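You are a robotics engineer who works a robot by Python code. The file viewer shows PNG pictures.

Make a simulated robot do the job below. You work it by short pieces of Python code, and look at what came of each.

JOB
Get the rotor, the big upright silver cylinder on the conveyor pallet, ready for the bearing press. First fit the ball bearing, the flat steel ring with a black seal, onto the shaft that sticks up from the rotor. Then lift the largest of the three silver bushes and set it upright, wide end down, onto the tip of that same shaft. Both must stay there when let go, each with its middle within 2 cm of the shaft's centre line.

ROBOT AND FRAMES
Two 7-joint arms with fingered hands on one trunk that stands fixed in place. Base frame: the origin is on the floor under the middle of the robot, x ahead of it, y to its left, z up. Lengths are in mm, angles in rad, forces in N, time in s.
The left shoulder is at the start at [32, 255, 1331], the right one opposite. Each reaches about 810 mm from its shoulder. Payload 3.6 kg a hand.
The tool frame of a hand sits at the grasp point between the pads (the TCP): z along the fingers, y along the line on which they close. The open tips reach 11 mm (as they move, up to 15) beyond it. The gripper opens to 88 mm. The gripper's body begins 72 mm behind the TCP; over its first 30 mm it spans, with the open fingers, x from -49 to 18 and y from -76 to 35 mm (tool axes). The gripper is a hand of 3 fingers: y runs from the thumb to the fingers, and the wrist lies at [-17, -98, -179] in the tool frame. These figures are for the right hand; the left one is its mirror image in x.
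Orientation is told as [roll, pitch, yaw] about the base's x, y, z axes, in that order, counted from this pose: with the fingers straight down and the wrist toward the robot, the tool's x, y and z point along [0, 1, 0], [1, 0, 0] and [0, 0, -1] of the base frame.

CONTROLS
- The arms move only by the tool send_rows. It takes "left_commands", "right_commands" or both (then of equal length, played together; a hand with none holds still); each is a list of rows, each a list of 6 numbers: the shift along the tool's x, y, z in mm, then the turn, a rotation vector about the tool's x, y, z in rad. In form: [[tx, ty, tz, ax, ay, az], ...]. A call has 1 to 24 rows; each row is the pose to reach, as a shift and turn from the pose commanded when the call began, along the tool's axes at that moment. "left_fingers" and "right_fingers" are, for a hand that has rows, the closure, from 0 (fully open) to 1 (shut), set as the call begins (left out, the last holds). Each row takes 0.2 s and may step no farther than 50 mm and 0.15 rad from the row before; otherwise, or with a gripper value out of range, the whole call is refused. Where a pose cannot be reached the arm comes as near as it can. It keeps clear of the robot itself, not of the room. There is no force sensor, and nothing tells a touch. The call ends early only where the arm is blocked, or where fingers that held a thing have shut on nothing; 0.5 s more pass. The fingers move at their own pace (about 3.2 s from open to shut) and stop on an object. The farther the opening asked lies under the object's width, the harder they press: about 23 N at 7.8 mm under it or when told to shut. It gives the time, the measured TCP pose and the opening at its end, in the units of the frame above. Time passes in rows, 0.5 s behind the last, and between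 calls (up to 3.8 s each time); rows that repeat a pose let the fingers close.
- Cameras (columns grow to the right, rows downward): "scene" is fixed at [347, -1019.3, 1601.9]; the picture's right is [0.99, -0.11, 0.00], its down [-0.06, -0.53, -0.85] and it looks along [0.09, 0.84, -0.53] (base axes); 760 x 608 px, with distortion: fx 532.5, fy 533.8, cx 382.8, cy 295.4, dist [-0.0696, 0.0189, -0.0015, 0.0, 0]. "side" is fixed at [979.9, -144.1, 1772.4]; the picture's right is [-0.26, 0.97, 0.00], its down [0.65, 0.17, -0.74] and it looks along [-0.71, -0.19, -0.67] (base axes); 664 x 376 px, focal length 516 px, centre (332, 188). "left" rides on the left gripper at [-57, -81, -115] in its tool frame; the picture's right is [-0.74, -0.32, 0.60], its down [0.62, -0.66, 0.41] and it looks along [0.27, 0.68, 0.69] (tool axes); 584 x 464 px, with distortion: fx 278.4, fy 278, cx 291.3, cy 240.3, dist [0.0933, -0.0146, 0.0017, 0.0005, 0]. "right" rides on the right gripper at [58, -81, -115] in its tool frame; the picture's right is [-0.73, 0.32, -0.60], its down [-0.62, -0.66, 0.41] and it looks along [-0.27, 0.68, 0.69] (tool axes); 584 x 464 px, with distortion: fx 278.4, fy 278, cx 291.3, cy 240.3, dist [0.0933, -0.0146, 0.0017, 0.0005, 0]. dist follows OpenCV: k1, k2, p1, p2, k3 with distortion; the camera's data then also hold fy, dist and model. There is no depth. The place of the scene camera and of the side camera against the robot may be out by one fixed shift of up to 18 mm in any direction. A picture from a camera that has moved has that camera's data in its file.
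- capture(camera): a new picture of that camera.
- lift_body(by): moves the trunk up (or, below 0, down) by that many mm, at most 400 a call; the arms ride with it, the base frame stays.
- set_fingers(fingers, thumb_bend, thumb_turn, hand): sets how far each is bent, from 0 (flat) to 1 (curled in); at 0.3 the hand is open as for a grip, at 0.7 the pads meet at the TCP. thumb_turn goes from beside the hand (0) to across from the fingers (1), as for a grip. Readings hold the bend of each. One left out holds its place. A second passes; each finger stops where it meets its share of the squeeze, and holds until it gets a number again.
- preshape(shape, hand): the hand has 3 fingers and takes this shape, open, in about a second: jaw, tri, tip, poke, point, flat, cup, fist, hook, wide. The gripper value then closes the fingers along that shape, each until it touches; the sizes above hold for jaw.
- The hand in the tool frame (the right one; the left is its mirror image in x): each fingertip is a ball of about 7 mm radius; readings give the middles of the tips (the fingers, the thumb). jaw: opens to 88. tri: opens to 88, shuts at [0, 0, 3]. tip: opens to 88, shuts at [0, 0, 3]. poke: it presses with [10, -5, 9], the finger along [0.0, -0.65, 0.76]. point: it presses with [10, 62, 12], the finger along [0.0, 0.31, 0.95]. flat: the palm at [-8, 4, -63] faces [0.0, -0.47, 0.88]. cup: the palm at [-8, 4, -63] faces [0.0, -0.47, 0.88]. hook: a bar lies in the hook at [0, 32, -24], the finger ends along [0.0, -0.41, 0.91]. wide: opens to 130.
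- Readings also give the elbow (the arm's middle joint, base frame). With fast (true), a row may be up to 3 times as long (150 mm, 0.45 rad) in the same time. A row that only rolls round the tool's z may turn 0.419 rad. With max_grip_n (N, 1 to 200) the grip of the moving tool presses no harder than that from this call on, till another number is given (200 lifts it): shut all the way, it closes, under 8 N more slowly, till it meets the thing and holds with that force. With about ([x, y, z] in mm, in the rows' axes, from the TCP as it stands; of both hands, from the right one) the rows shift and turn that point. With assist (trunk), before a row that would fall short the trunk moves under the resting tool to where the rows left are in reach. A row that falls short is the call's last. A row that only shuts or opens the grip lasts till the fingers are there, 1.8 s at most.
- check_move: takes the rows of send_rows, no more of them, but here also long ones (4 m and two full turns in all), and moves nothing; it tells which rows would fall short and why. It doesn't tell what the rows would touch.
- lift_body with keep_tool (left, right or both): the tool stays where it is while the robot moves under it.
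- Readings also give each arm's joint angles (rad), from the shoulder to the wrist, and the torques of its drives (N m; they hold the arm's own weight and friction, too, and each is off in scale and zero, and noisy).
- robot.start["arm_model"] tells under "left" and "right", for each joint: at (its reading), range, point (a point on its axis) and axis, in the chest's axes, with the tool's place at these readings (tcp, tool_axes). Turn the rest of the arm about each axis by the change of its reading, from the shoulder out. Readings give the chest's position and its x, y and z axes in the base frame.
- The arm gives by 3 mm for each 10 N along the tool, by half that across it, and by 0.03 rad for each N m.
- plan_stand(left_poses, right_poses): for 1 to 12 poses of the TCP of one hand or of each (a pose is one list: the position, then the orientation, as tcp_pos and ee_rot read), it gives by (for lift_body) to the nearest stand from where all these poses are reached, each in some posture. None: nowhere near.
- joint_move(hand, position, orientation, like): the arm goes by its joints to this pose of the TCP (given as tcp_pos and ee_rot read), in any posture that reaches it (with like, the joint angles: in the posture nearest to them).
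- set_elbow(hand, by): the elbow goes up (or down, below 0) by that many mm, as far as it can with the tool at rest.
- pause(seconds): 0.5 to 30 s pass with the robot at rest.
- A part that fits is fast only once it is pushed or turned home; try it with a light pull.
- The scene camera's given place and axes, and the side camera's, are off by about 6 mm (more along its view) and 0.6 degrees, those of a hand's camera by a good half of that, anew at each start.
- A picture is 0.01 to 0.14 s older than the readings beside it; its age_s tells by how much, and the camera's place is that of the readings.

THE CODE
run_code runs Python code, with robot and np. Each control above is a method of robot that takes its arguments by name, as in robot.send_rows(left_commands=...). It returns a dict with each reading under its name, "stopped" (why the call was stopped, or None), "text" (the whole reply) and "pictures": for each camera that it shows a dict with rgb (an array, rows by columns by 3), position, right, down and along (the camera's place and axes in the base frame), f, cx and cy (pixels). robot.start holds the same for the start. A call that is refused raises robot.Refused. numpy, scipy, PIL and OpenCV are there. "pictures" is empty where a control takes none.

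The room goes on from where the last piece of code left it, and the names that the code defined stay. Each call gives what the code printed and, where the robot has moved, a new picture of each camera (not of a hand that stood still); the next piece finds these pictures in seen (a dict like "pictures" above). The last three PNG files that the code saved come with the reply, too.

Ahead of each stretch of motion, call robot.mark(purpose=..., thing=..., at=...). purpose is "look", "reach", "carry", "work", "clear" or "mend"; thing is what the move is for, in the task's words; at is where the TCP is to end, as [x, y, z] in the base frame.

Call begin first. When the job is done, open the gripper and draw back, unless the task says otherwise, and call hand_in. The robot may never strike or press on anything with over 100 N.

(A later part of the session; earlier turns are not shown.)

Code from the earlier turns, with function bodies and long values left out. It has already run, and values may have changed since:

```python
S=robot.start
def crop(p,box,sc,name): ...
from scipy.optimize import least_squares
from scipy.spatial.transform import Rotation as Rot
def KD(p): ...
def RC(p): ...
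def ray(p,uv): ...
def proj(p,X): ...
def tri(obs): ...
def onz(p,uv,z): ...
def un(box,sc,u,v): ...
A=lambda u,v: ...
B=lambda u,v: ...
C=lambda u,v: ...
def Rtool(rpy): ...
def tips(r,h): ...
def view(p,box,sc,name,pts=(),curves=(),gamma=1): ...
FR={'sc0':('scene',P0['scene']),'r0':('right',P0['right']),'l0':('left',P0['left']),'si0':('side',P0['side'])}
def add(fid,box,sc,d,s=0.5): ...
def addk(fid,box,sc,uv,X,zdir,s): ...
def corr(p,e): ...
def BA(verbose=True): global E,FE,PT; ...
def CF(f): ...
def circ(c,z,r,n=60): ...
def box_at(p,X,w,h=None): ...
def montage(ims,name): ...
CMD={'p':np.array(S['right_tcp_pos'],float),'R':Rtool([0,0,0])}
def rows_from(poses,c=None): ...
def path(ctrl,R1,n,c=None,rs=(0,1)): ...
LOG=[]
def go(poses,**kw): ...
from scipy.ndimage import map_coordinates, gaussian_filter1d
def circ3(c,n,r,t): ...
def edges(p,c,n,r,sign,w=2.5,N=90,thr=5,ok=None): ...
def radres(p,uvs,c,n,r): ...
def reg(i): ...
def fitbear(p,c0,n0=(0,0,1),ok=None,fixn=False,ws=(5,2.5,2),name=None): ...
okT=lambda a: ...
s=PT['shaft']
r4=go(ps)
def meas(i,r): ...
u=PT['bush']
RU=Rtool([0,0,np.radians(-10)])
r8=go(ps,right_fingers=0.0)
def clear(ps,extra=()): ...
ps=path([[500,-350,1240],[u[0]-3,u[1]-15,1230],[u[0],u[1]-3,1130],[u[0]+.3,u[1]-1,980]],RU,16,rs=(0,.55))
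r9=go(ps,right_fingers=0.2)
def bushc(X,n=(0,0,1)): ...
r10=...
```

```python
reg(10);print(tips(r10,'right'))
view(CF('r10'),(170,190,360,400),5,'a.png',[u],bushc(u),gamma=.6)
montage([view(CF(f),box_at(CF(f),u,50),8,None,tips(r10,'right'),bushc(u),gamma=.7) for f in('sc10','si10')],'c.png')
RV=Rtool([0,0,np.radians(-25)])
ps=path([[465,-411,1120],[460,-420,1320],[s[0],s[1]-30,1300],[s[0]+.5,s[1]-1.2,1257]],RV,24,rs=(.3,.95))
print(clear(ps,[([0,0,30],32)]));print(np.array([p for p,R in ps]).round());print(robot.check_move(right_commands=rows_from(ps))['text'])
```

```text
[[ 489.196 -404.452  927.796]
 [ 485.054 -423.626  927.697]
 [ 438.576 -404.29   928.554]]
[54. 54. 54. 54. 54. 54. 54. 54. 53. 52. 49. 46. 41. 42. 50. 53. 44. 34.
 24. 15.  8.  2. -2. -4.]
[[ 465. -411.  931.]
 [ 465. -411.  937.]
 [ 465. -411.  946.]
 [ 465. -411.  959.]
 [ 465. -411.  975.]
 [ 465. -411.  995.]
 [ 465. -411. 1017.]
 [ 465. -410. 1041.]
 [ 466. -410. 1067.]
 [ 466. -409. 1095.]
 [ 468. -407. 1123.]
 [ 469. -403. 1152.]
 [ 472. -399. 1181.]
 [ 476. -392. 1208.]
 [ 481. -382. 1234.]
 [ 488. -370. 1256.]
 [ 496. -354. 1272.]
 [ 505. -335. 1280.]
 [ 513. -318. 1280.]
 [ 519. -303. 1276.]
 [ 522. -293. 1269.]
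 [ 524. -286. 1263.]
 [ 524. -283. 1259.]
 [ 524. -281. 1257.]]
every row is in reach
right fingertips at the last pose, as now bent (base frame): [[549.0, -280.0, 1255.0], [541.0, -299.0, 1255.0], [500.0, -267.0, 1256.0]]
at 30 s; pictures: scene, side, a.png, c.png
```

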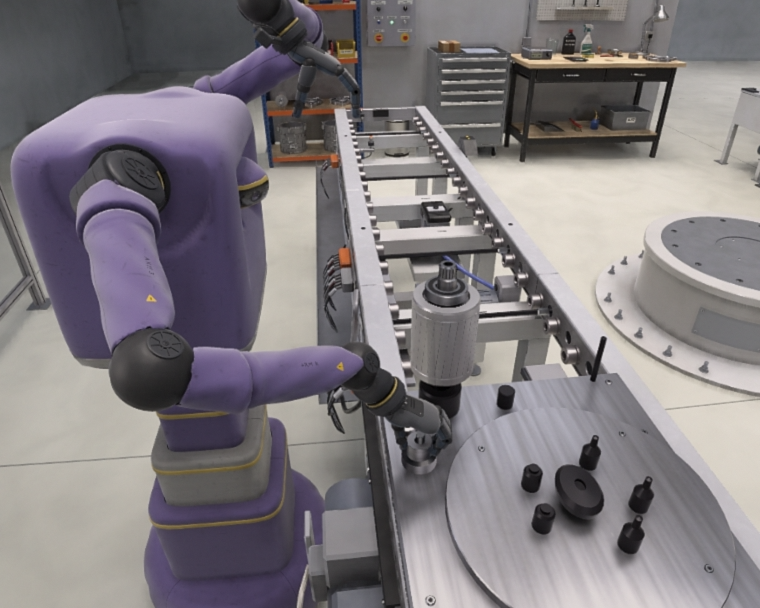

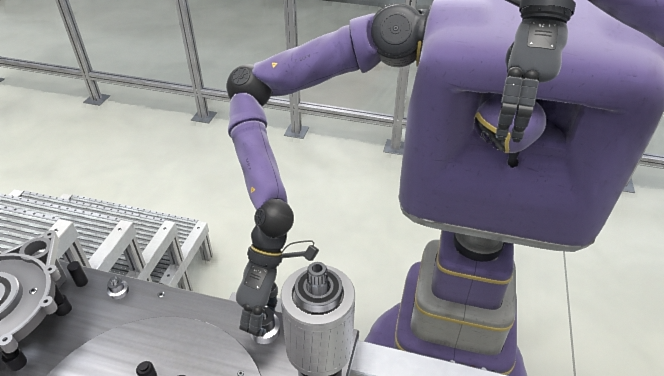

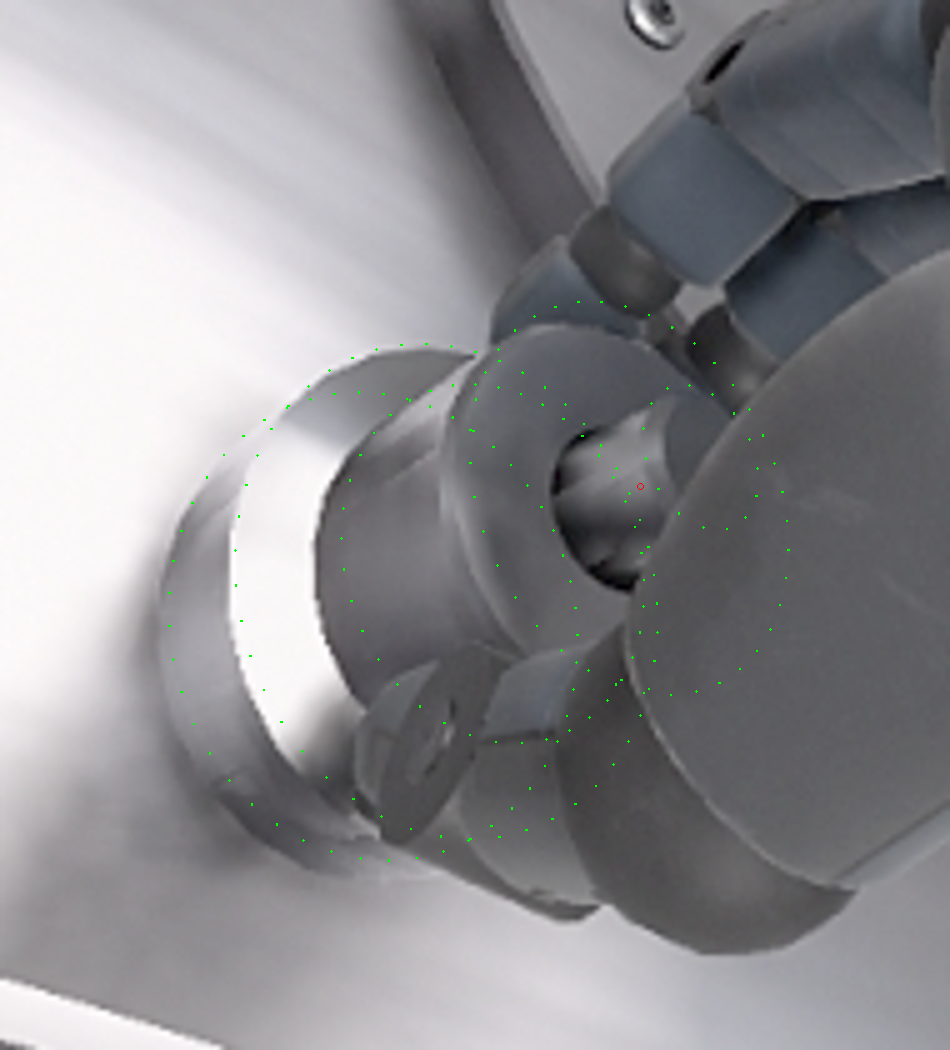

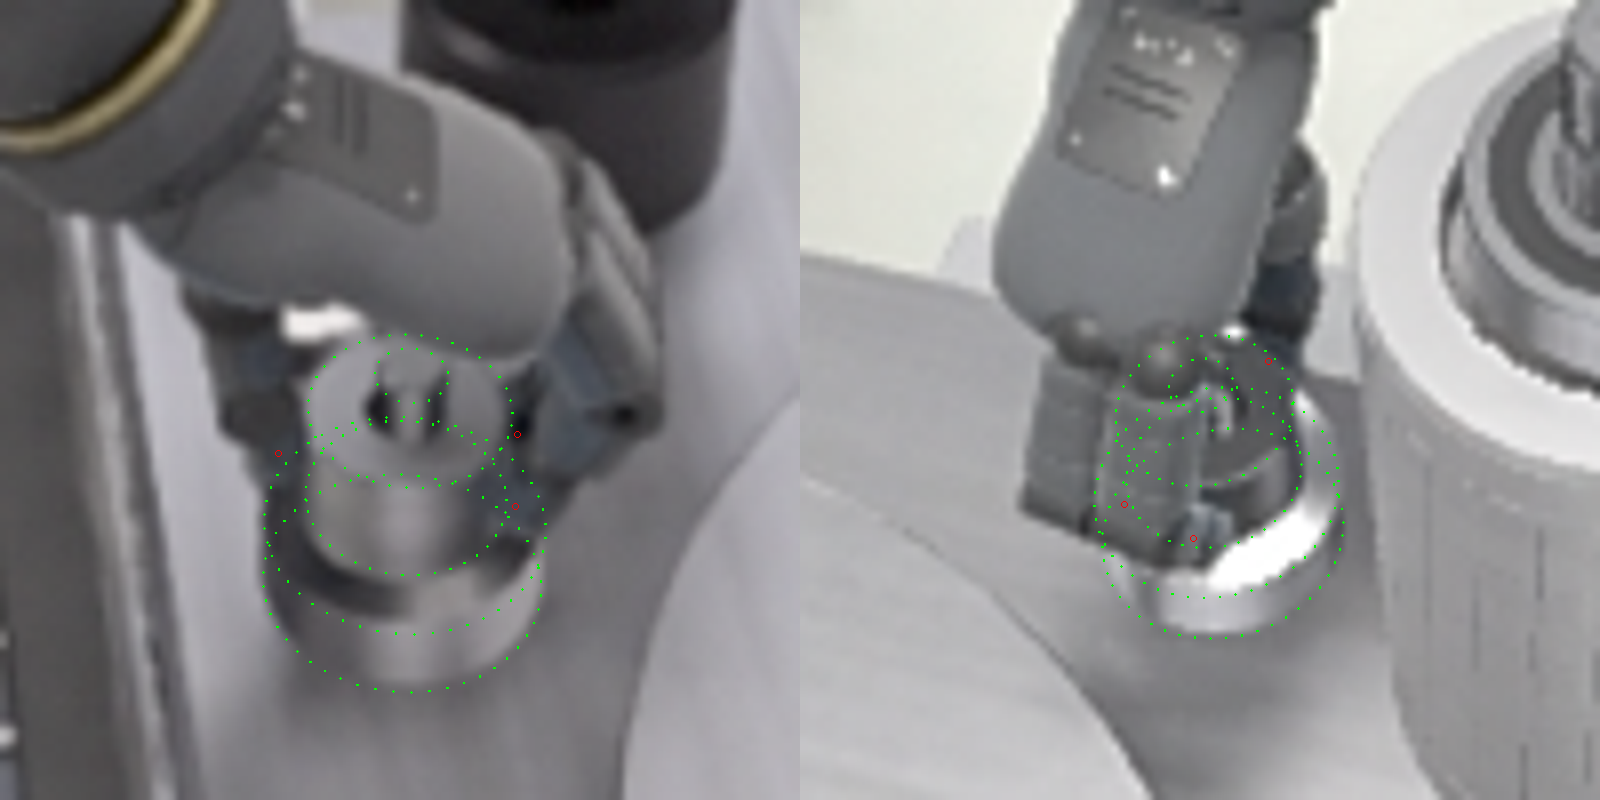

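```python
robot.mark(purpose='carry',thing='largest silver bush',at=[float(s[0]),float(s[1]),1238])
r11=go(path([[465.2,-411,975]],RU,6))
```

```text
stopped None cmd [ 465.2 -411.   975. ]
  t 31.5
  right_tcp_pos [464.4, -409.4, 976.8]
  right_ee_rot [0.005, -0.002, -0.172]
  right_opening 30.4
  right_shape jaw
  right_bend [0.55, 0.6, 0.99]
  right_fingertips [[9.4, 22.8, 4.6], [-10.2, 22.4, 3.9], [2.2, -25.9, 2.1]]
  right_joint angles [0.792, 1.26, -1.182, 1.876, 0.63, -0.876, 1.091]
  right_joint torques [10.35, 8.73, 8.66, 1.69, -0.69, 0.39, 0.11]
  right_elbow [124.2, -541.8, 1248.6]
  chest position [16.6, -2.6, 1330.9]
at 32 s; pictures: scene, right, side
```

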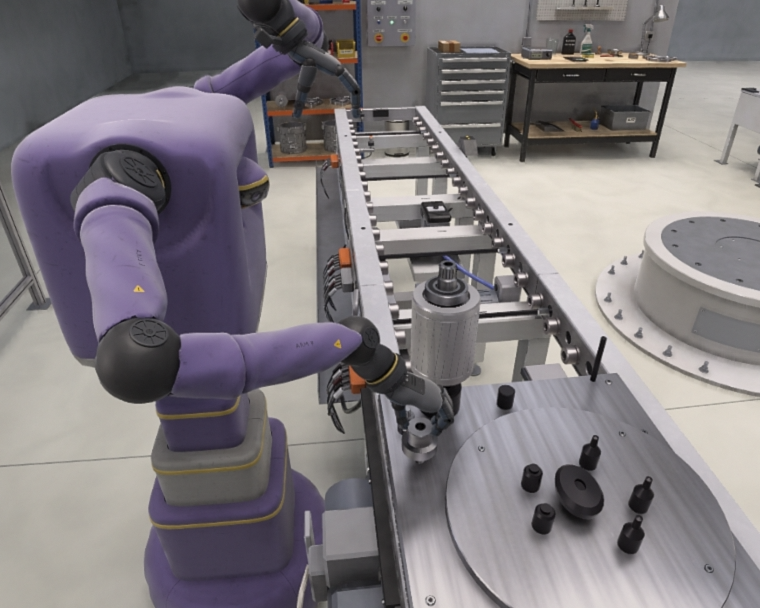

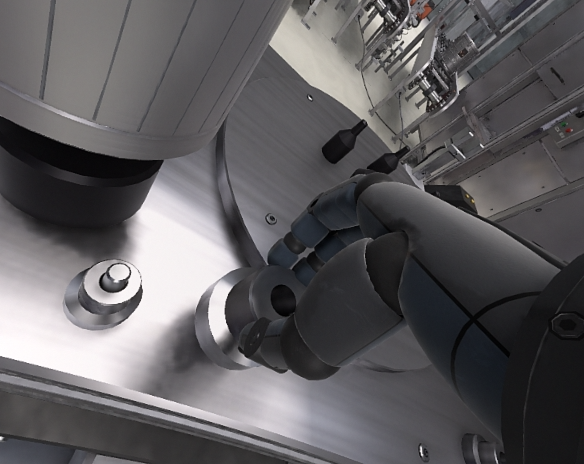

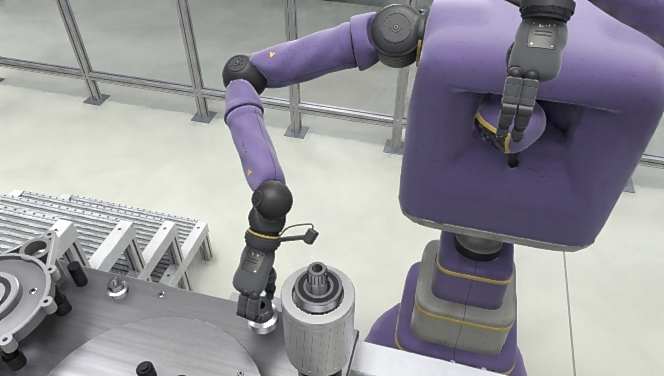

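```python
reg(11)
montage([view(CF(f),(180,220,340,390),5,None,gamma=.6) for f in('r10','r11')],'a.png')
U=u+[-1,-.4,45]
montage([view(CF(f),box_at(CF(f),U,50),8,None,(),bushc(U),gamma=.7) for f in('sc11','si11')],'c.png')
```

```text
at 32 s; pictures: a.png, c.png
```

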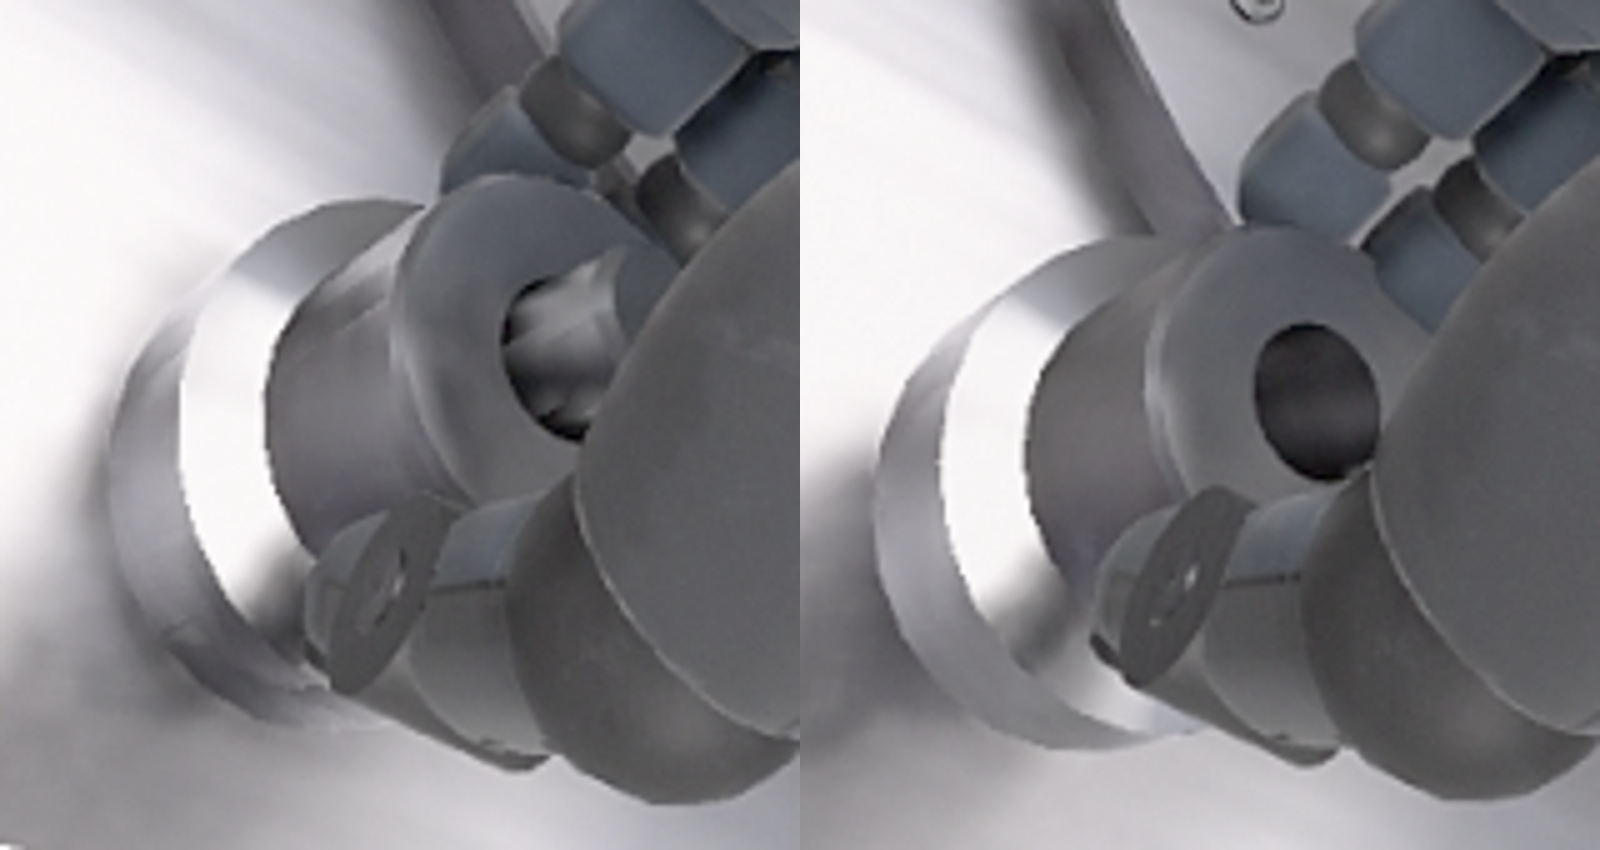

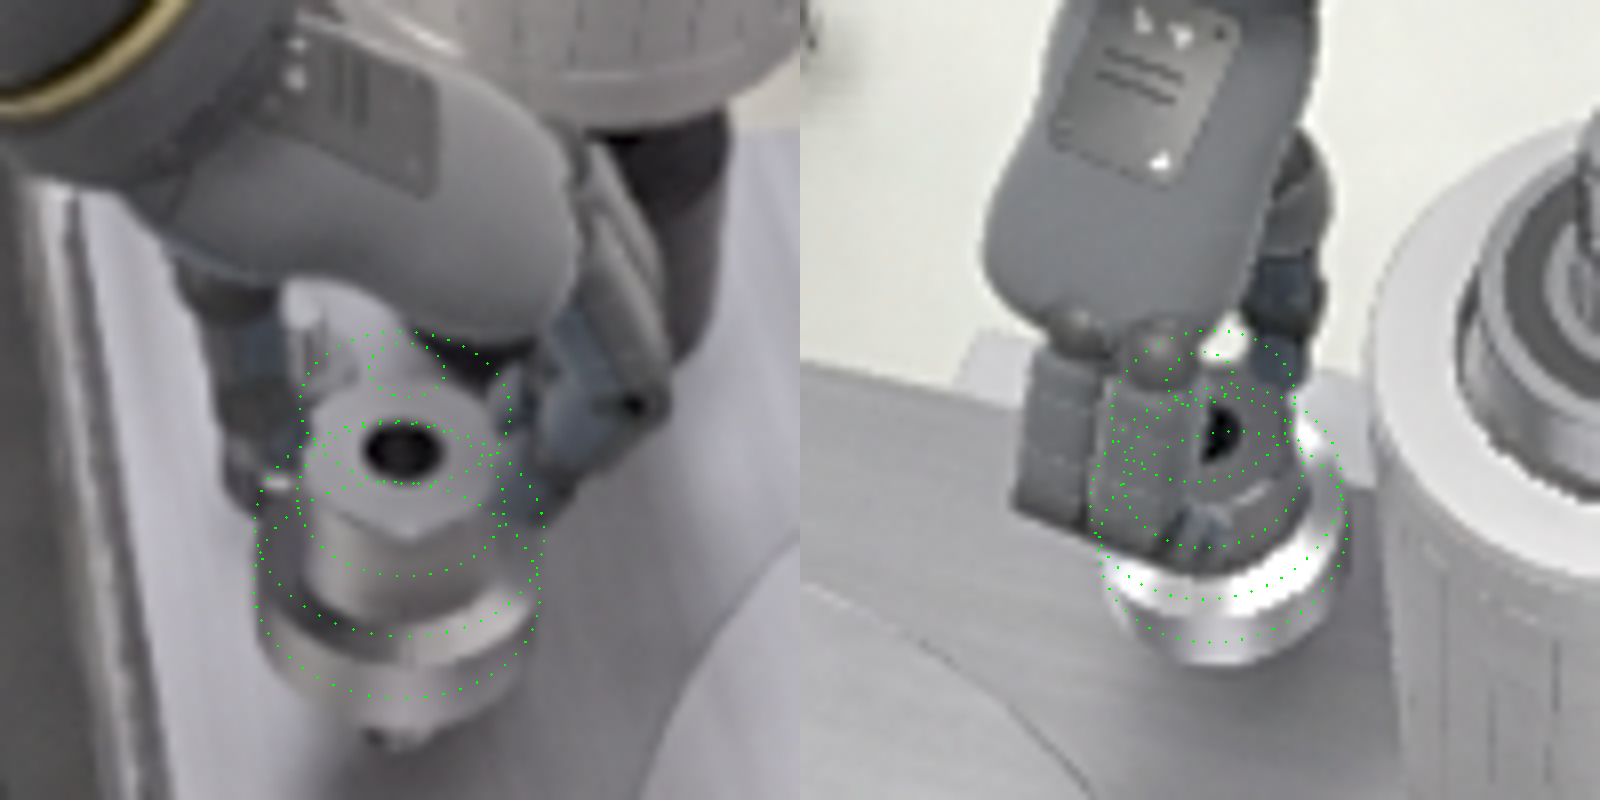

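```python
AM=S['arm_model']['right']
def fk(q):
    R=np.eye(3);t=np.zeros(3);ax=[];pt=[]
    for i in range(7):
        a=np.array(AM['axis'][i]);p=np.array(AM['point'][i])
        ax.append(R@a);pt.append(R@p+t)
        Ri=Rot.from_rotvec(a/np.linalg.norm(a)*(q[i]-AM['at'][i])).as_matrix()
        t=R@(p-Ri@p)+t;R=R@Ri
    return R@AM['tcp']+t,np.array(ax),np.array(pt)
def jac(r):
    X,ax,pt=fk(r['right_joint angles']);C_=np.array(r['chest axes']).T
    return np.array([C_@np.cross(a,X-p)/1000 for a,p in zip(ax,pt)])
def force(r,rref):
    J=jac(r);d=np.array(r['right_joint torques'])-rref['right_joint torques'];w=1/np.array([.3,.4,.3,.25,.07,.07,.04])
    F=np.linalg.lstsq(J*w[:,None],d*w,rcond=None)[0];return -F,d-J@F
print('bearing',force(r4,r8));print('bush',force(r11,r9));print('closing',force(r10,LOG[-3][1]))
c=robot.capture(camera='right');print(c['text'][:200])
montage([view(p,(180,220,340,390),5,None,gamma=.6) for p in(FR['r11'][1],c['pictures']['right'])],'a.png')
```

```text
bearing (array([-0.566, -0.355, -2.61 ]), array([ 0.042, -0.473, -0.244,  0.13 , -0.051, -0.   , -0.058]))
bush (array([ 0.633,  1.072, -6.919]), array([ 0.077, -0.444,  0.187, -0.067,  0.019, -0.039, -0.01 ]))
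closing (array([-0.459, -1.379,  0.598]), array([ 0.194,  0.317, -0.158, -0.201,  0.056,  0.044, -0.009]))
taken
at 32 s; pictures: a.png
```

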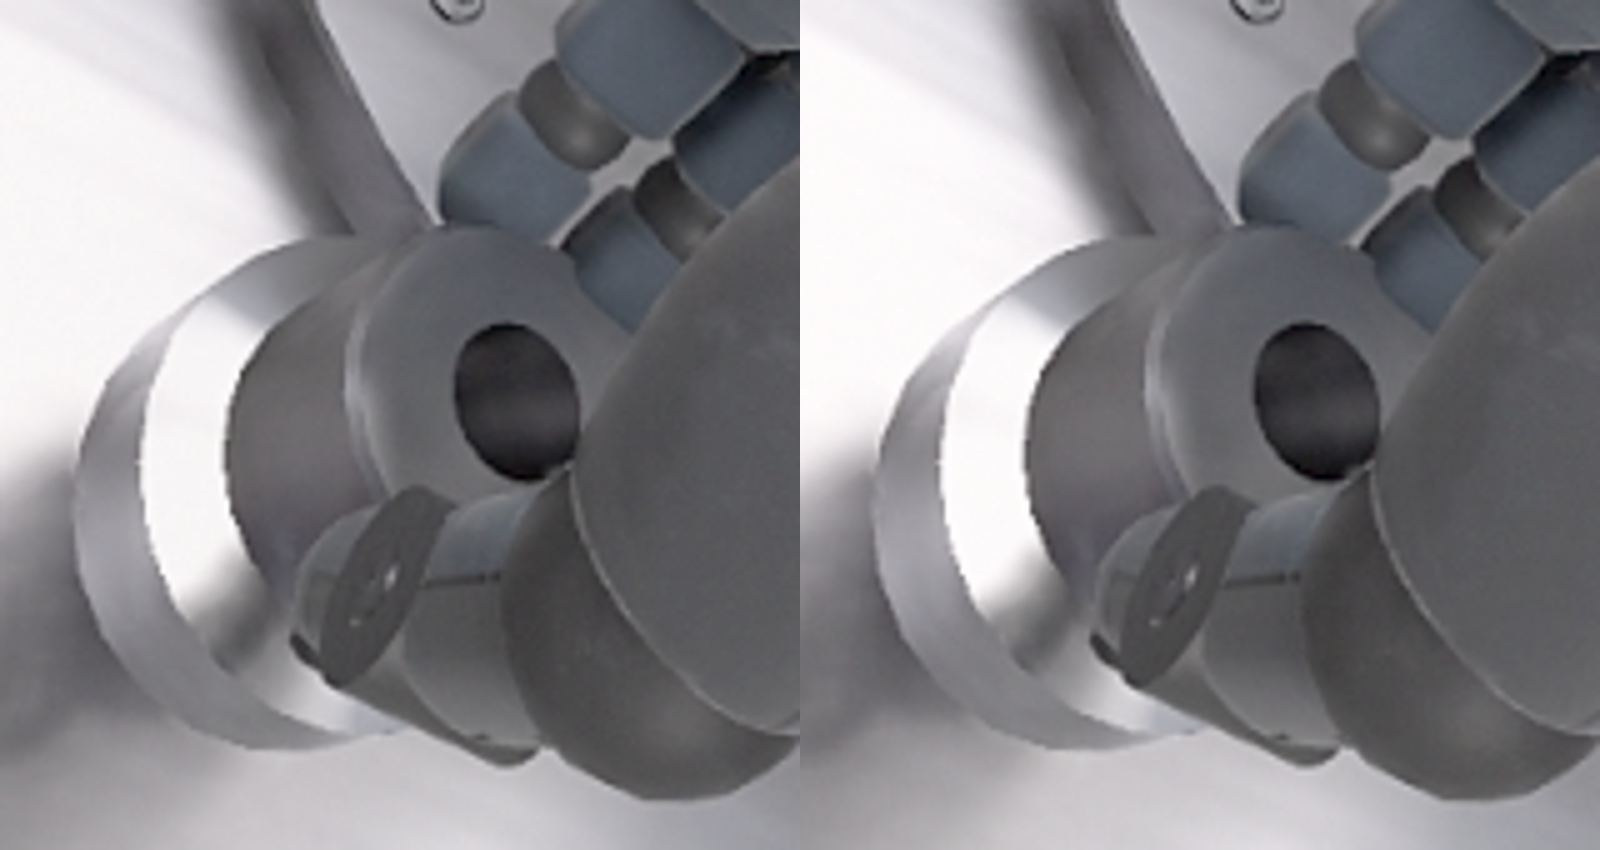

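```python
def pts(box,sc,l,dx=0): return np.array([un(box,sc,a-dx,b_) for a,b_ in l])
def snap(p,P,w=1.2):
    # refine hand-picked edge points along the local gradient
    from scipy.ndimage import gaussian_filter
    g=255*(p['rgb'].astype(float).mean(2)/255)**.6
    gx=gaussian_filter(g,.7,order=(0,1));gy=gaussian_filter(g,.7,order=(1,0));out=[]
    for a in P:
        d=np.array([map_coordinates(gx,[[a[1]],[a[0]]],order=1)[0],map_coordinates(gy,[[a[1]],[a[0]]],order=1)[0]])
        if np.linalg.norm(d)<2: out.append(a);continue
        d/=np.linalg.norm(d);ss=np.arange(-w,w+.01,.05);q=a+ss[:,None]*d
        v=map_coordinates(gx,[q[:,1],q[:,0]],order=3)*d[0]+map_coordinates(gy,[q[:,1],q[:,0]],order=3)*d[1]
        i=np.argmax(v);out.append(q[i] if 0<i<len(ss)-1 else a)
    return np.array(out)
D={}
D['r9']=dict(hole=pts((150,220),5,[(485,405),(455,418),(435,450),(431,480),(445,520),(475,542),(500,546),(520,540)]),
  c1=pts((150,220),5,[(300,412),(270,445),(250,490),(246,540),(255,590),(280,635),(320,670),(380,687),(430,683)]),
  c2=pts((150,220),5,[(195,435),(176,490),(171,550),(180,620),(210,685),(255,735),(320,762),(280,355),(330,331),(380,323)]),
  bot=pts((150,220),5,[(150,470),(130,530),(124,590),(135,660),(170,715),(220,755),(290,773)]))
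D['r10']=dict(hole=pts((180,220),5,[(540,279),(515,297),(502,330),(503,370),(520,410),(550,433),(575,441)]),
  c1=pts((180,220),5,[(325,275),(295,308),(272,355),(265,410),(270,470),(290,520),(312,555),(370,235)]),
  c2=pts((180,220),5,[(205,300),(186,355),(180,420),(186,490),(210,565),(245,620),(280,655),(270,228),(320,204),(380,198)]),
  bot=pts((180,220),5,[(140,350),(115,410),(109,470),(118,540),(145,620),(195,685),(255,720)]))
D['r11']=dict(hole=pts((180,220),5,[(510,322),(478,333),(458,365),(456,405),(470,448),(500,474),(530,480),(565,460),(580,415),(572,370),(545,334)]),
  c1=pts((180,220),5,[(270,325),(243,365),(228,410),(226,470),(240,530),(262,575),(310,292)]),
  c2=pts((180,220),5,[(170,345),(150,400),(141,470),(150,545),(178,610),(215,660),(240,270),(290,243),(340,235)]),
  bot=pts((180,220),5,[(110,388),(83,445),(74,510),(82,580),(112,650),(165,712),(230,745),(290,750)]))
for f in D:
    for k in D[f]: D[f][k]=snap(FR[f][1],D[f][k])
def model(m): return dict(hole=(0,m[0]),c1=(m[1],m[2]),c2=(m[3],m[4]),bot=(m[5],m[4]))
def rb(f,x,m):
    n=np.r_[x[3:5],1];n=n/np.linalg.norm(n)
    return np.concatenate([radres(CF(f),D[f][k],x[:3]+h*n,n,rr) for k,(h,rr) in model(m).items() if k in D[f]])
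fs=['r9','r10','r11']
x0=np.r_[8.3,-26,21,-34,29.5,-52,u,0,0,u,0,0,u+[0,0,35],0,0]
s_=least_squares(lambda x:np.concatenate([rb(f,x[6+5*i:11+5*i],x[:6]) for i,f in enumerate(fs)]+[x[9:11]*50,[(x[4]-29.3)*1]]),x0,loss='soft_l1',f_scale=.2)
BM=s_.x[:6];print(BM,np.median(abs(s_.fun)))
for i,f in enumerate(fs):print(f,s_.x[6+5*i:11+5*i])
for f,r in(('r9',r9),('r10',r10),('r11',r11)):
    R=Rtool(r['right_ee_rot']);print(R.T@(FR[f][1]['position']-r['right_tcp_pos']),r['right_tcp_pos'])
```

```text
[  8.584 -26.287  21.194 -29.627  29.221 -48.352] 0.07858995210666464
r9 [ 461.871 -406.618  943.793    0.       0.003]
r10 [ 460.683 -406.838  945.092   -0.006    0.018]
r11 [ 460.361 -409.439  978.949   -0.004   -0.022]
[  59.576  -82.013 -112.032] [464.7, -408.4, 983.4]
[  59.397  -81.241 -114.467] [463.8, -409.8, 930.9]
[  58.227  -81.545 -114.374] [464.4, -409.4, 976.8]
at 32 s; pictures: none, as the robot has not moved
```

```python
XB={f:s_.x[6+5*i:11+5*i].copy() for i,f in enumerate(fs)}
def bushm(x,m=None):
    n=np.r_[x[3:5],1];n=n/np.linalg.norm(n)
    return [circ3(x[:3]+h*n,n,rr,np.linspace(0,6.28,50)) for h,rr in list(model(BM).values())+[(-.7,BM[2])]]
x=XB['r9']
view(CF('r9'),(225,285,280,340),16,'a.png',curves=bushm(x)[:1]+[circ(x,x[2]+9.5,7.3,30)],gamma=.7)
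montage([view(CF(f),(405,415,437,480),14,None,gamma=.8) for f in('sc9','sc10','sc11')],'b.png')
view(CF('r10'),(265,255,320,320),14,'c.png',curves=bushm(XB['r10'])[:1],gamma=.5)
```

```text
at 32 s; pictures: a.png, b.png, c.png
```

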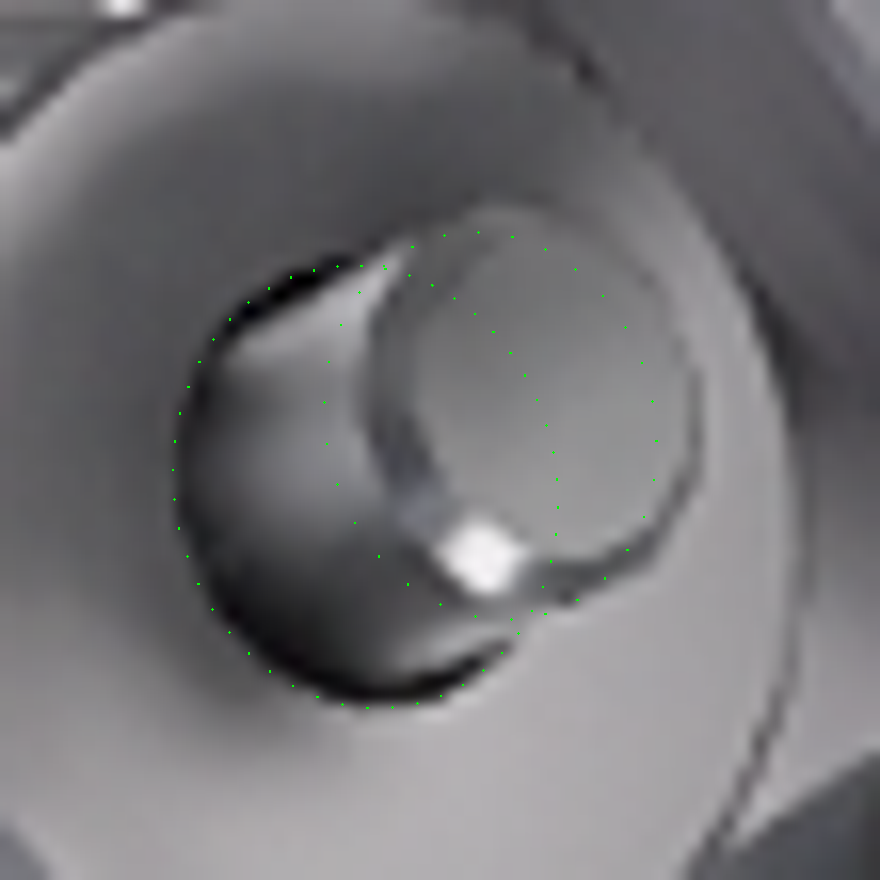

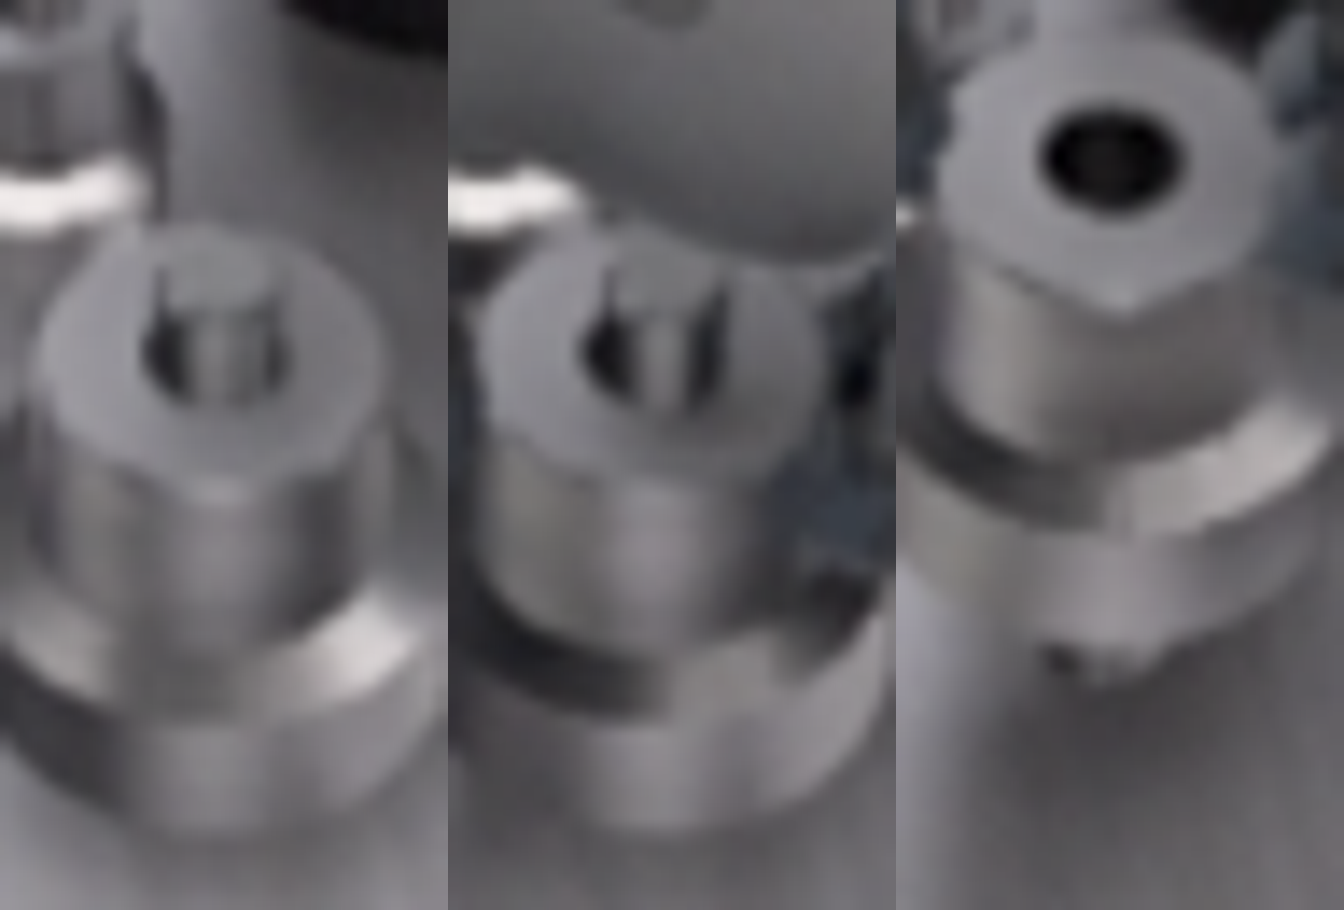

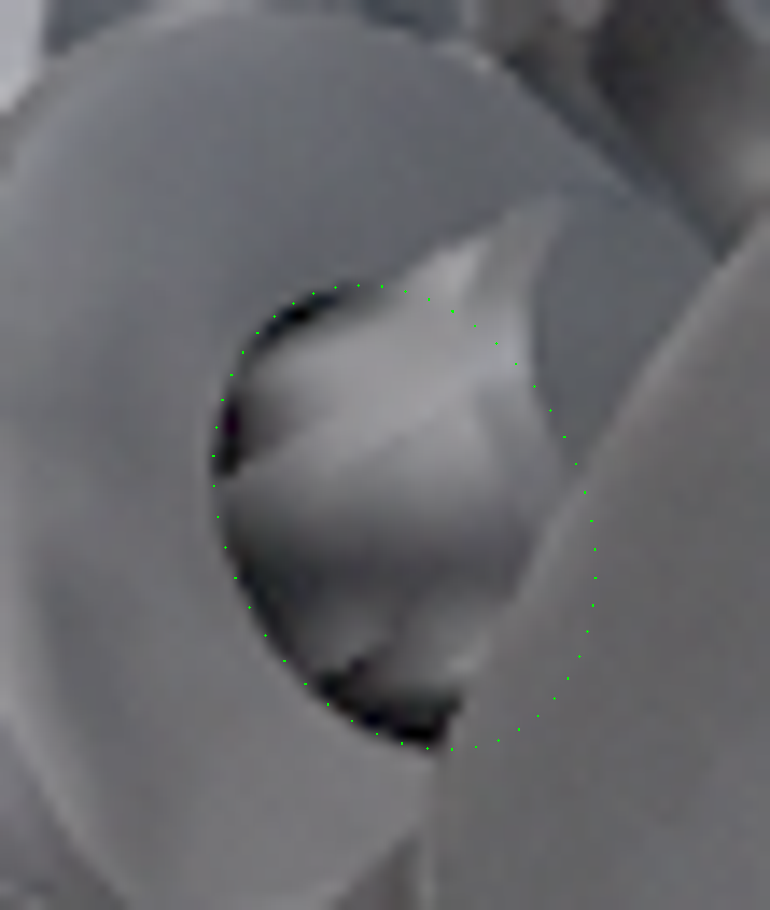

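```python
robot.mark(purpose='mend',thing='largest silver bush',at=[465.4,-409.5,930])
r12=go(path([[466.0,-410.8,941]],RU,7))
print(force(r12,LOG[-4][1]))
```

```text
stopped None cmd [ 466.  -410.8  941. ]
  t 33.2
  right_tcp_pos [464.6, -409.5, 942.9]
  right_ee_rot [0.007, -0.002, -0.172]
  right_opening 30.4
  right_shape jaw
  right_bend [0.55, 0.6, 1.0]
  right_fingertips [[9.4, 22.8, 4.6], [-10.2, 22.4, 3.9], [1.1, -25.8, 1.7]]
  right_joint angles [0.738, 1.21, -1.194, 1.803, 0.559, -0.819, 1.122]
  right_joint torques [9.58, 9.95, 8.19, 1.71, -0.78, 0.19, 0.09]
  right_elbow [128.6, -537.2, 1235.6]
  chest position [16.6, -2.6, 1330.9]
(array([ 1.25 ,  1.777, -6.688]), array([-0.039,  0.592, -0.191, -0.061,  0.009,  0.081, -0.028]))
at 33 s; pictures: scene, right, side
```

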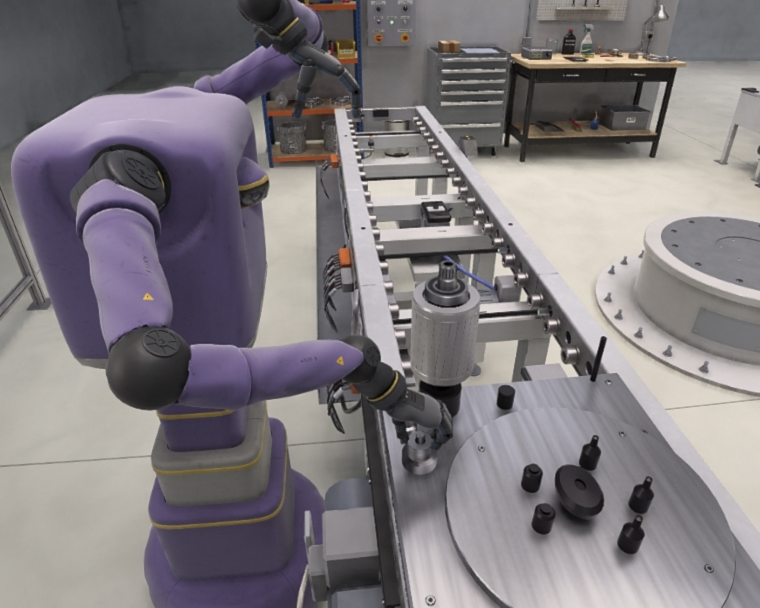

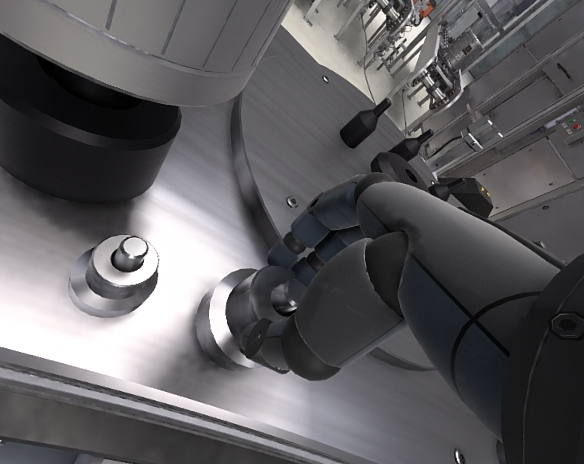

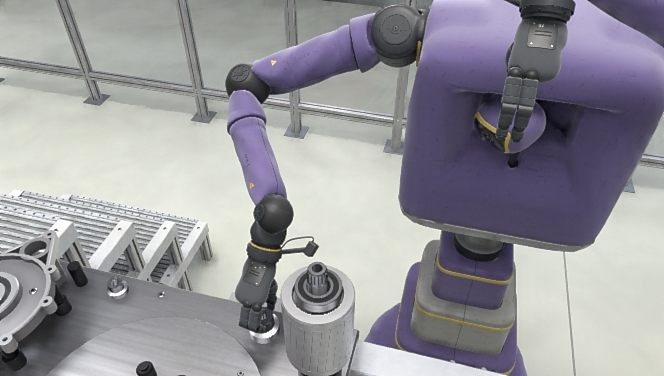

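```python
reg(12)
montage([view(CF(f),(180,220,340,390),5,None,gamma=.6) for f in('r11','r12')],'a.png')
montage([view(CF(f),(395,415,447,480),10,None,gamma=.8) for f in('sc9','sc10','sc12')],'b.png')
```

```text
at 33 s; pictures: a.png, b.png
```

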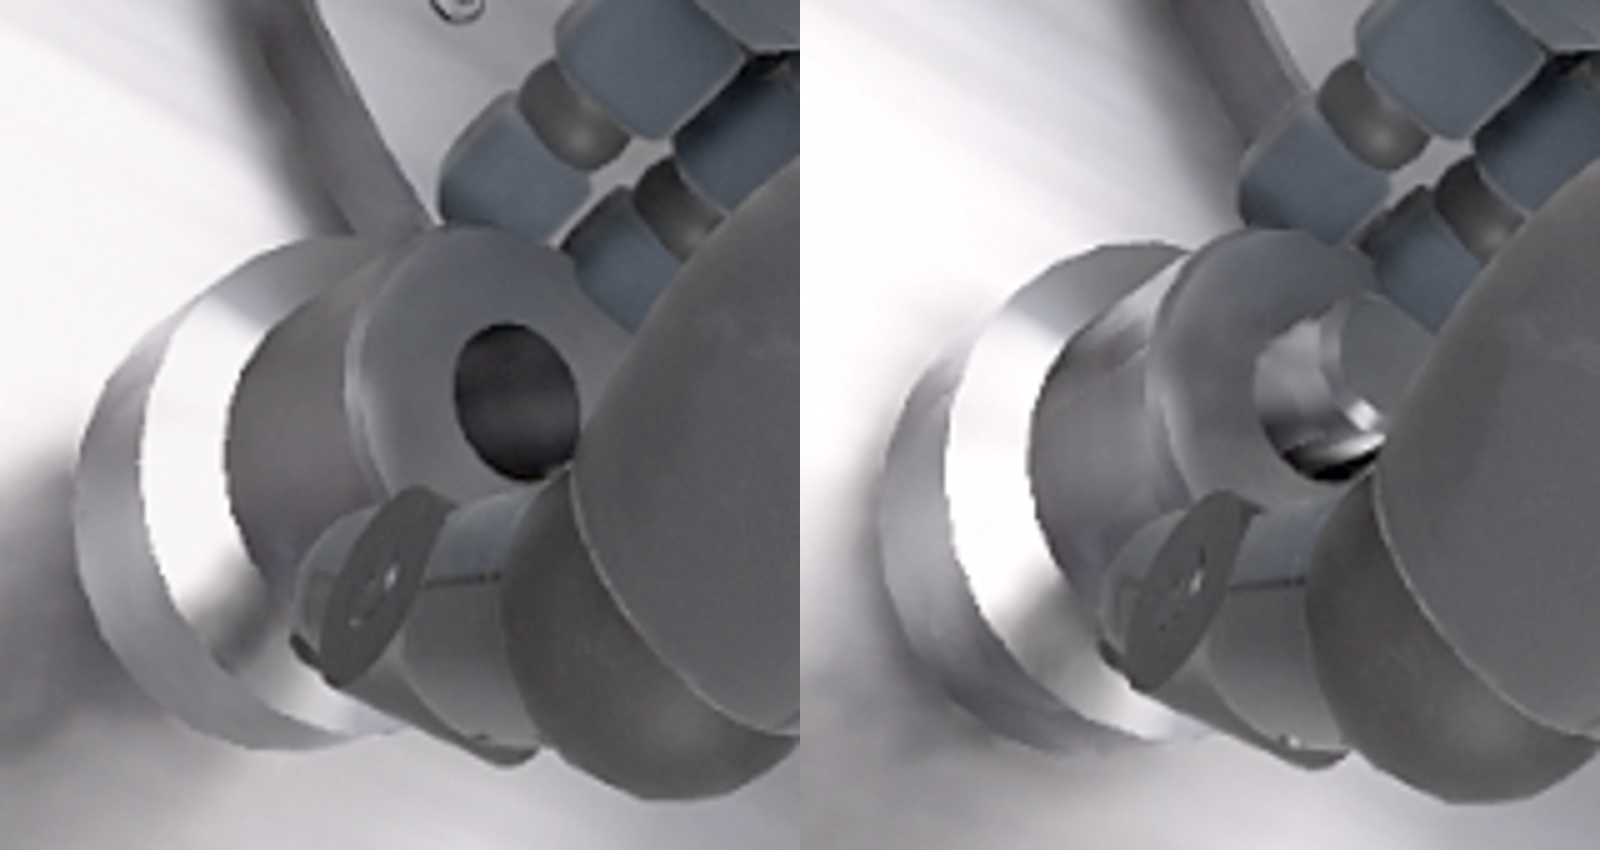

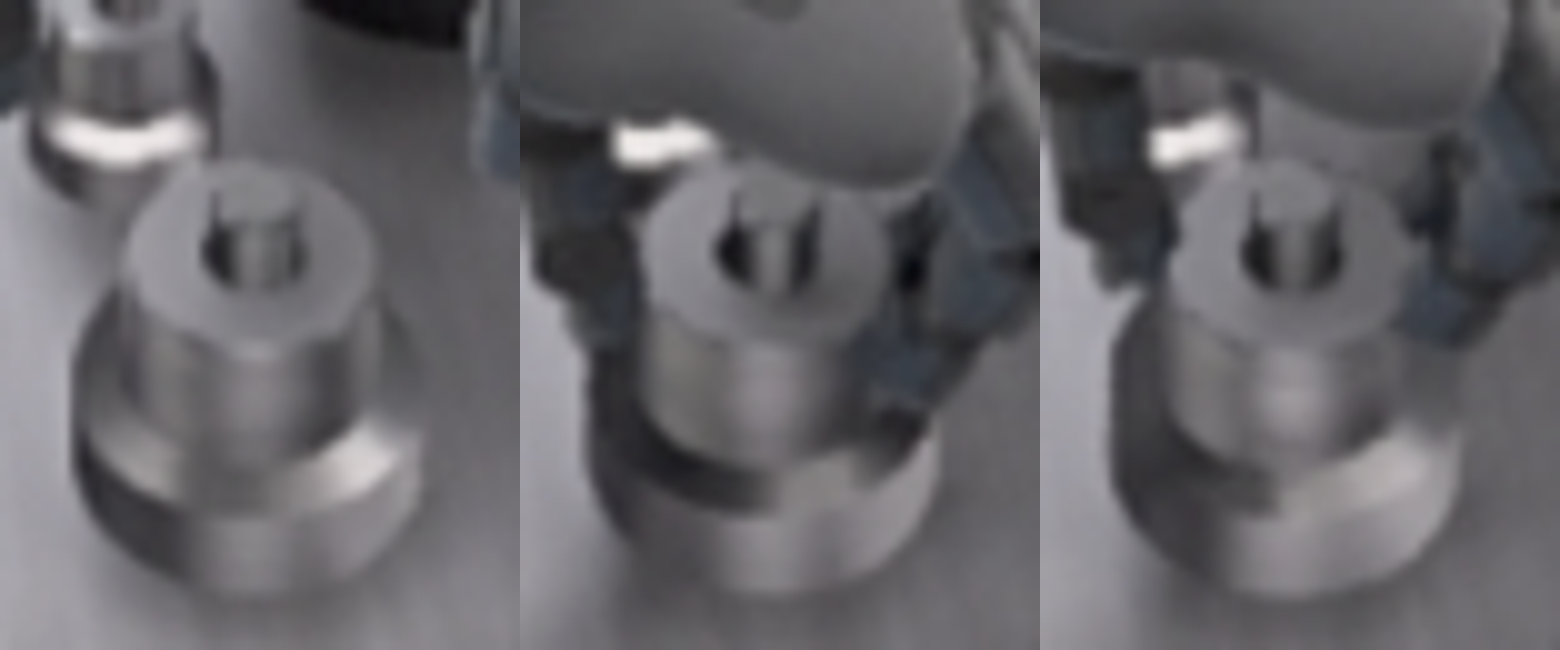

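```python
robot.mark(purpose='mend',thing='largest silver bush',at=[465.2,-409.3,930])
q=CMD['p'].copy()
r13=go([(q,RU)]*3+path([[466.2,-410.5,928]],RU,3),right_fingers=0.45)
r14=go([(CMD['p'].copy(),RU)]*3,right_fingers=1.0)
print(force(r14,r13))
```

```text
stopped None cmd [ 466.2 -410.5  928. ]
  t 35.3
  right_tcp_pos [466.0, -408.1, 930.3]
  right_ee_rot [0.005, -0.002, -0.174]
  right_opening 48.9
  right_shape jaw
  right_bend [0.48, 0.48, 1.0]
  right_fingertips [[9.3, 31.6, 3.9], [-9.9, 32.1, 3.7], [-0.1, -32.9, 3.0]]
  right_joint angles [0.717, 1.187, -1.196, 1.77, 0.531, -0.798, 1.133]
  right_joint torques [7.35, 7.62, 6.18, 1.99, -0.38, 0.32, 0.12]
  right_elbow [129.1, -534.0, 1229.5]
  chest position [14.8, -2.1, 1331.9]
stopped None cmd [ 466.2 -410.5  928. ]
  t 37.5
  right_tcp_pos [465.8, -408.2, 930.0]
  right_ee_rot [0.005, -0.002, -0.172]
  right_opening 30.6
  right_shape jaw
  right_bend [0.56, 0.6, 1.0]
  right_fingertips [[9.8, 22.4, 4.2], [-9.8, 23.2, 3.8], [0.9, -26.3, 2.6]]
  right_joint angles [0.717, 1.187, -1.197, 1.77, 0.532, -0.798, 1.131]
  right_joint torques [7.66, 7.61, 5.63, 1.77, -0.08, 0.26, 0.14]
  right_elbow [129.1, -534.0, 1229.5]
  chest position [14.8, -2.2, 1331.9]
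(array([ 1.339, -0.351, -0.343]), array([ 0.698,  0.025, -0.226, -0.5  ,  0.157, -0.007,  0.031]))
at 38 s; pictures: scene, right, side
```

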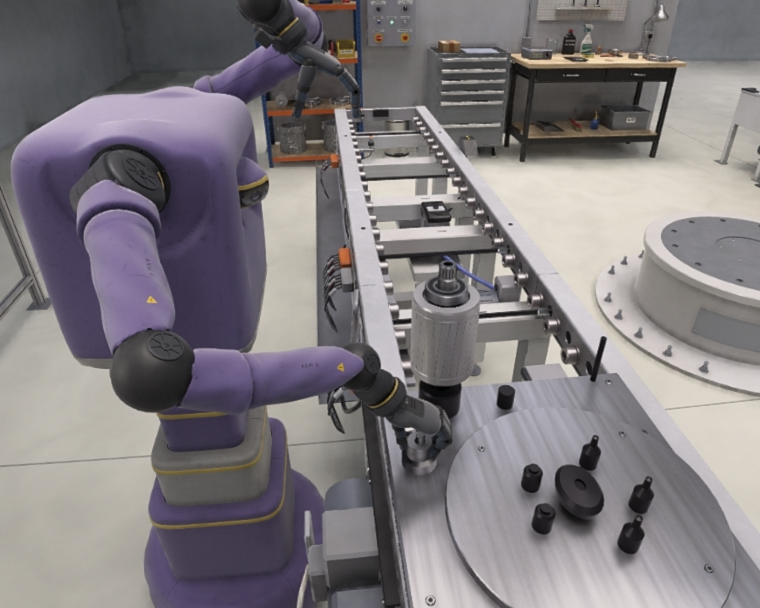

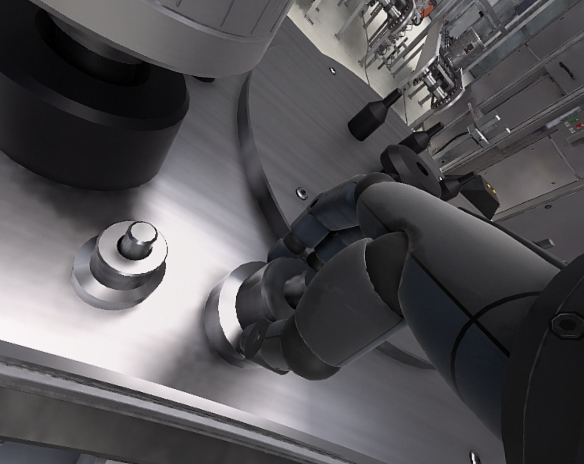

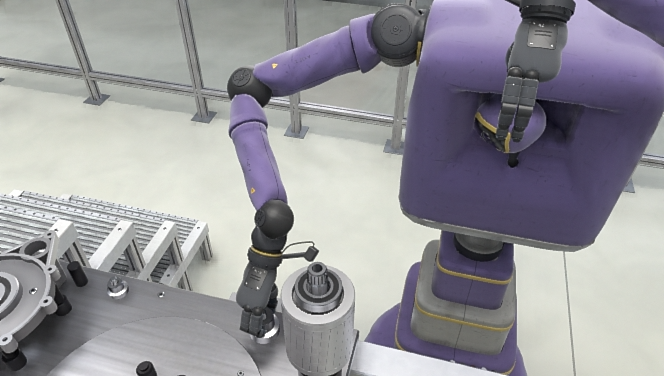

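```python
reg(14)
montage([view(CF(f),(180,220,340,390),5,None,gamma=.6) for f in('r10','r14')],'a.png')
montage([view(CF(f),(395,415,447,480),10,None,gamma=.8) for f in('sc9','sc10','sc14')],'b.png')
```

```text
at 38 s; pictures: a.png, b.png
```

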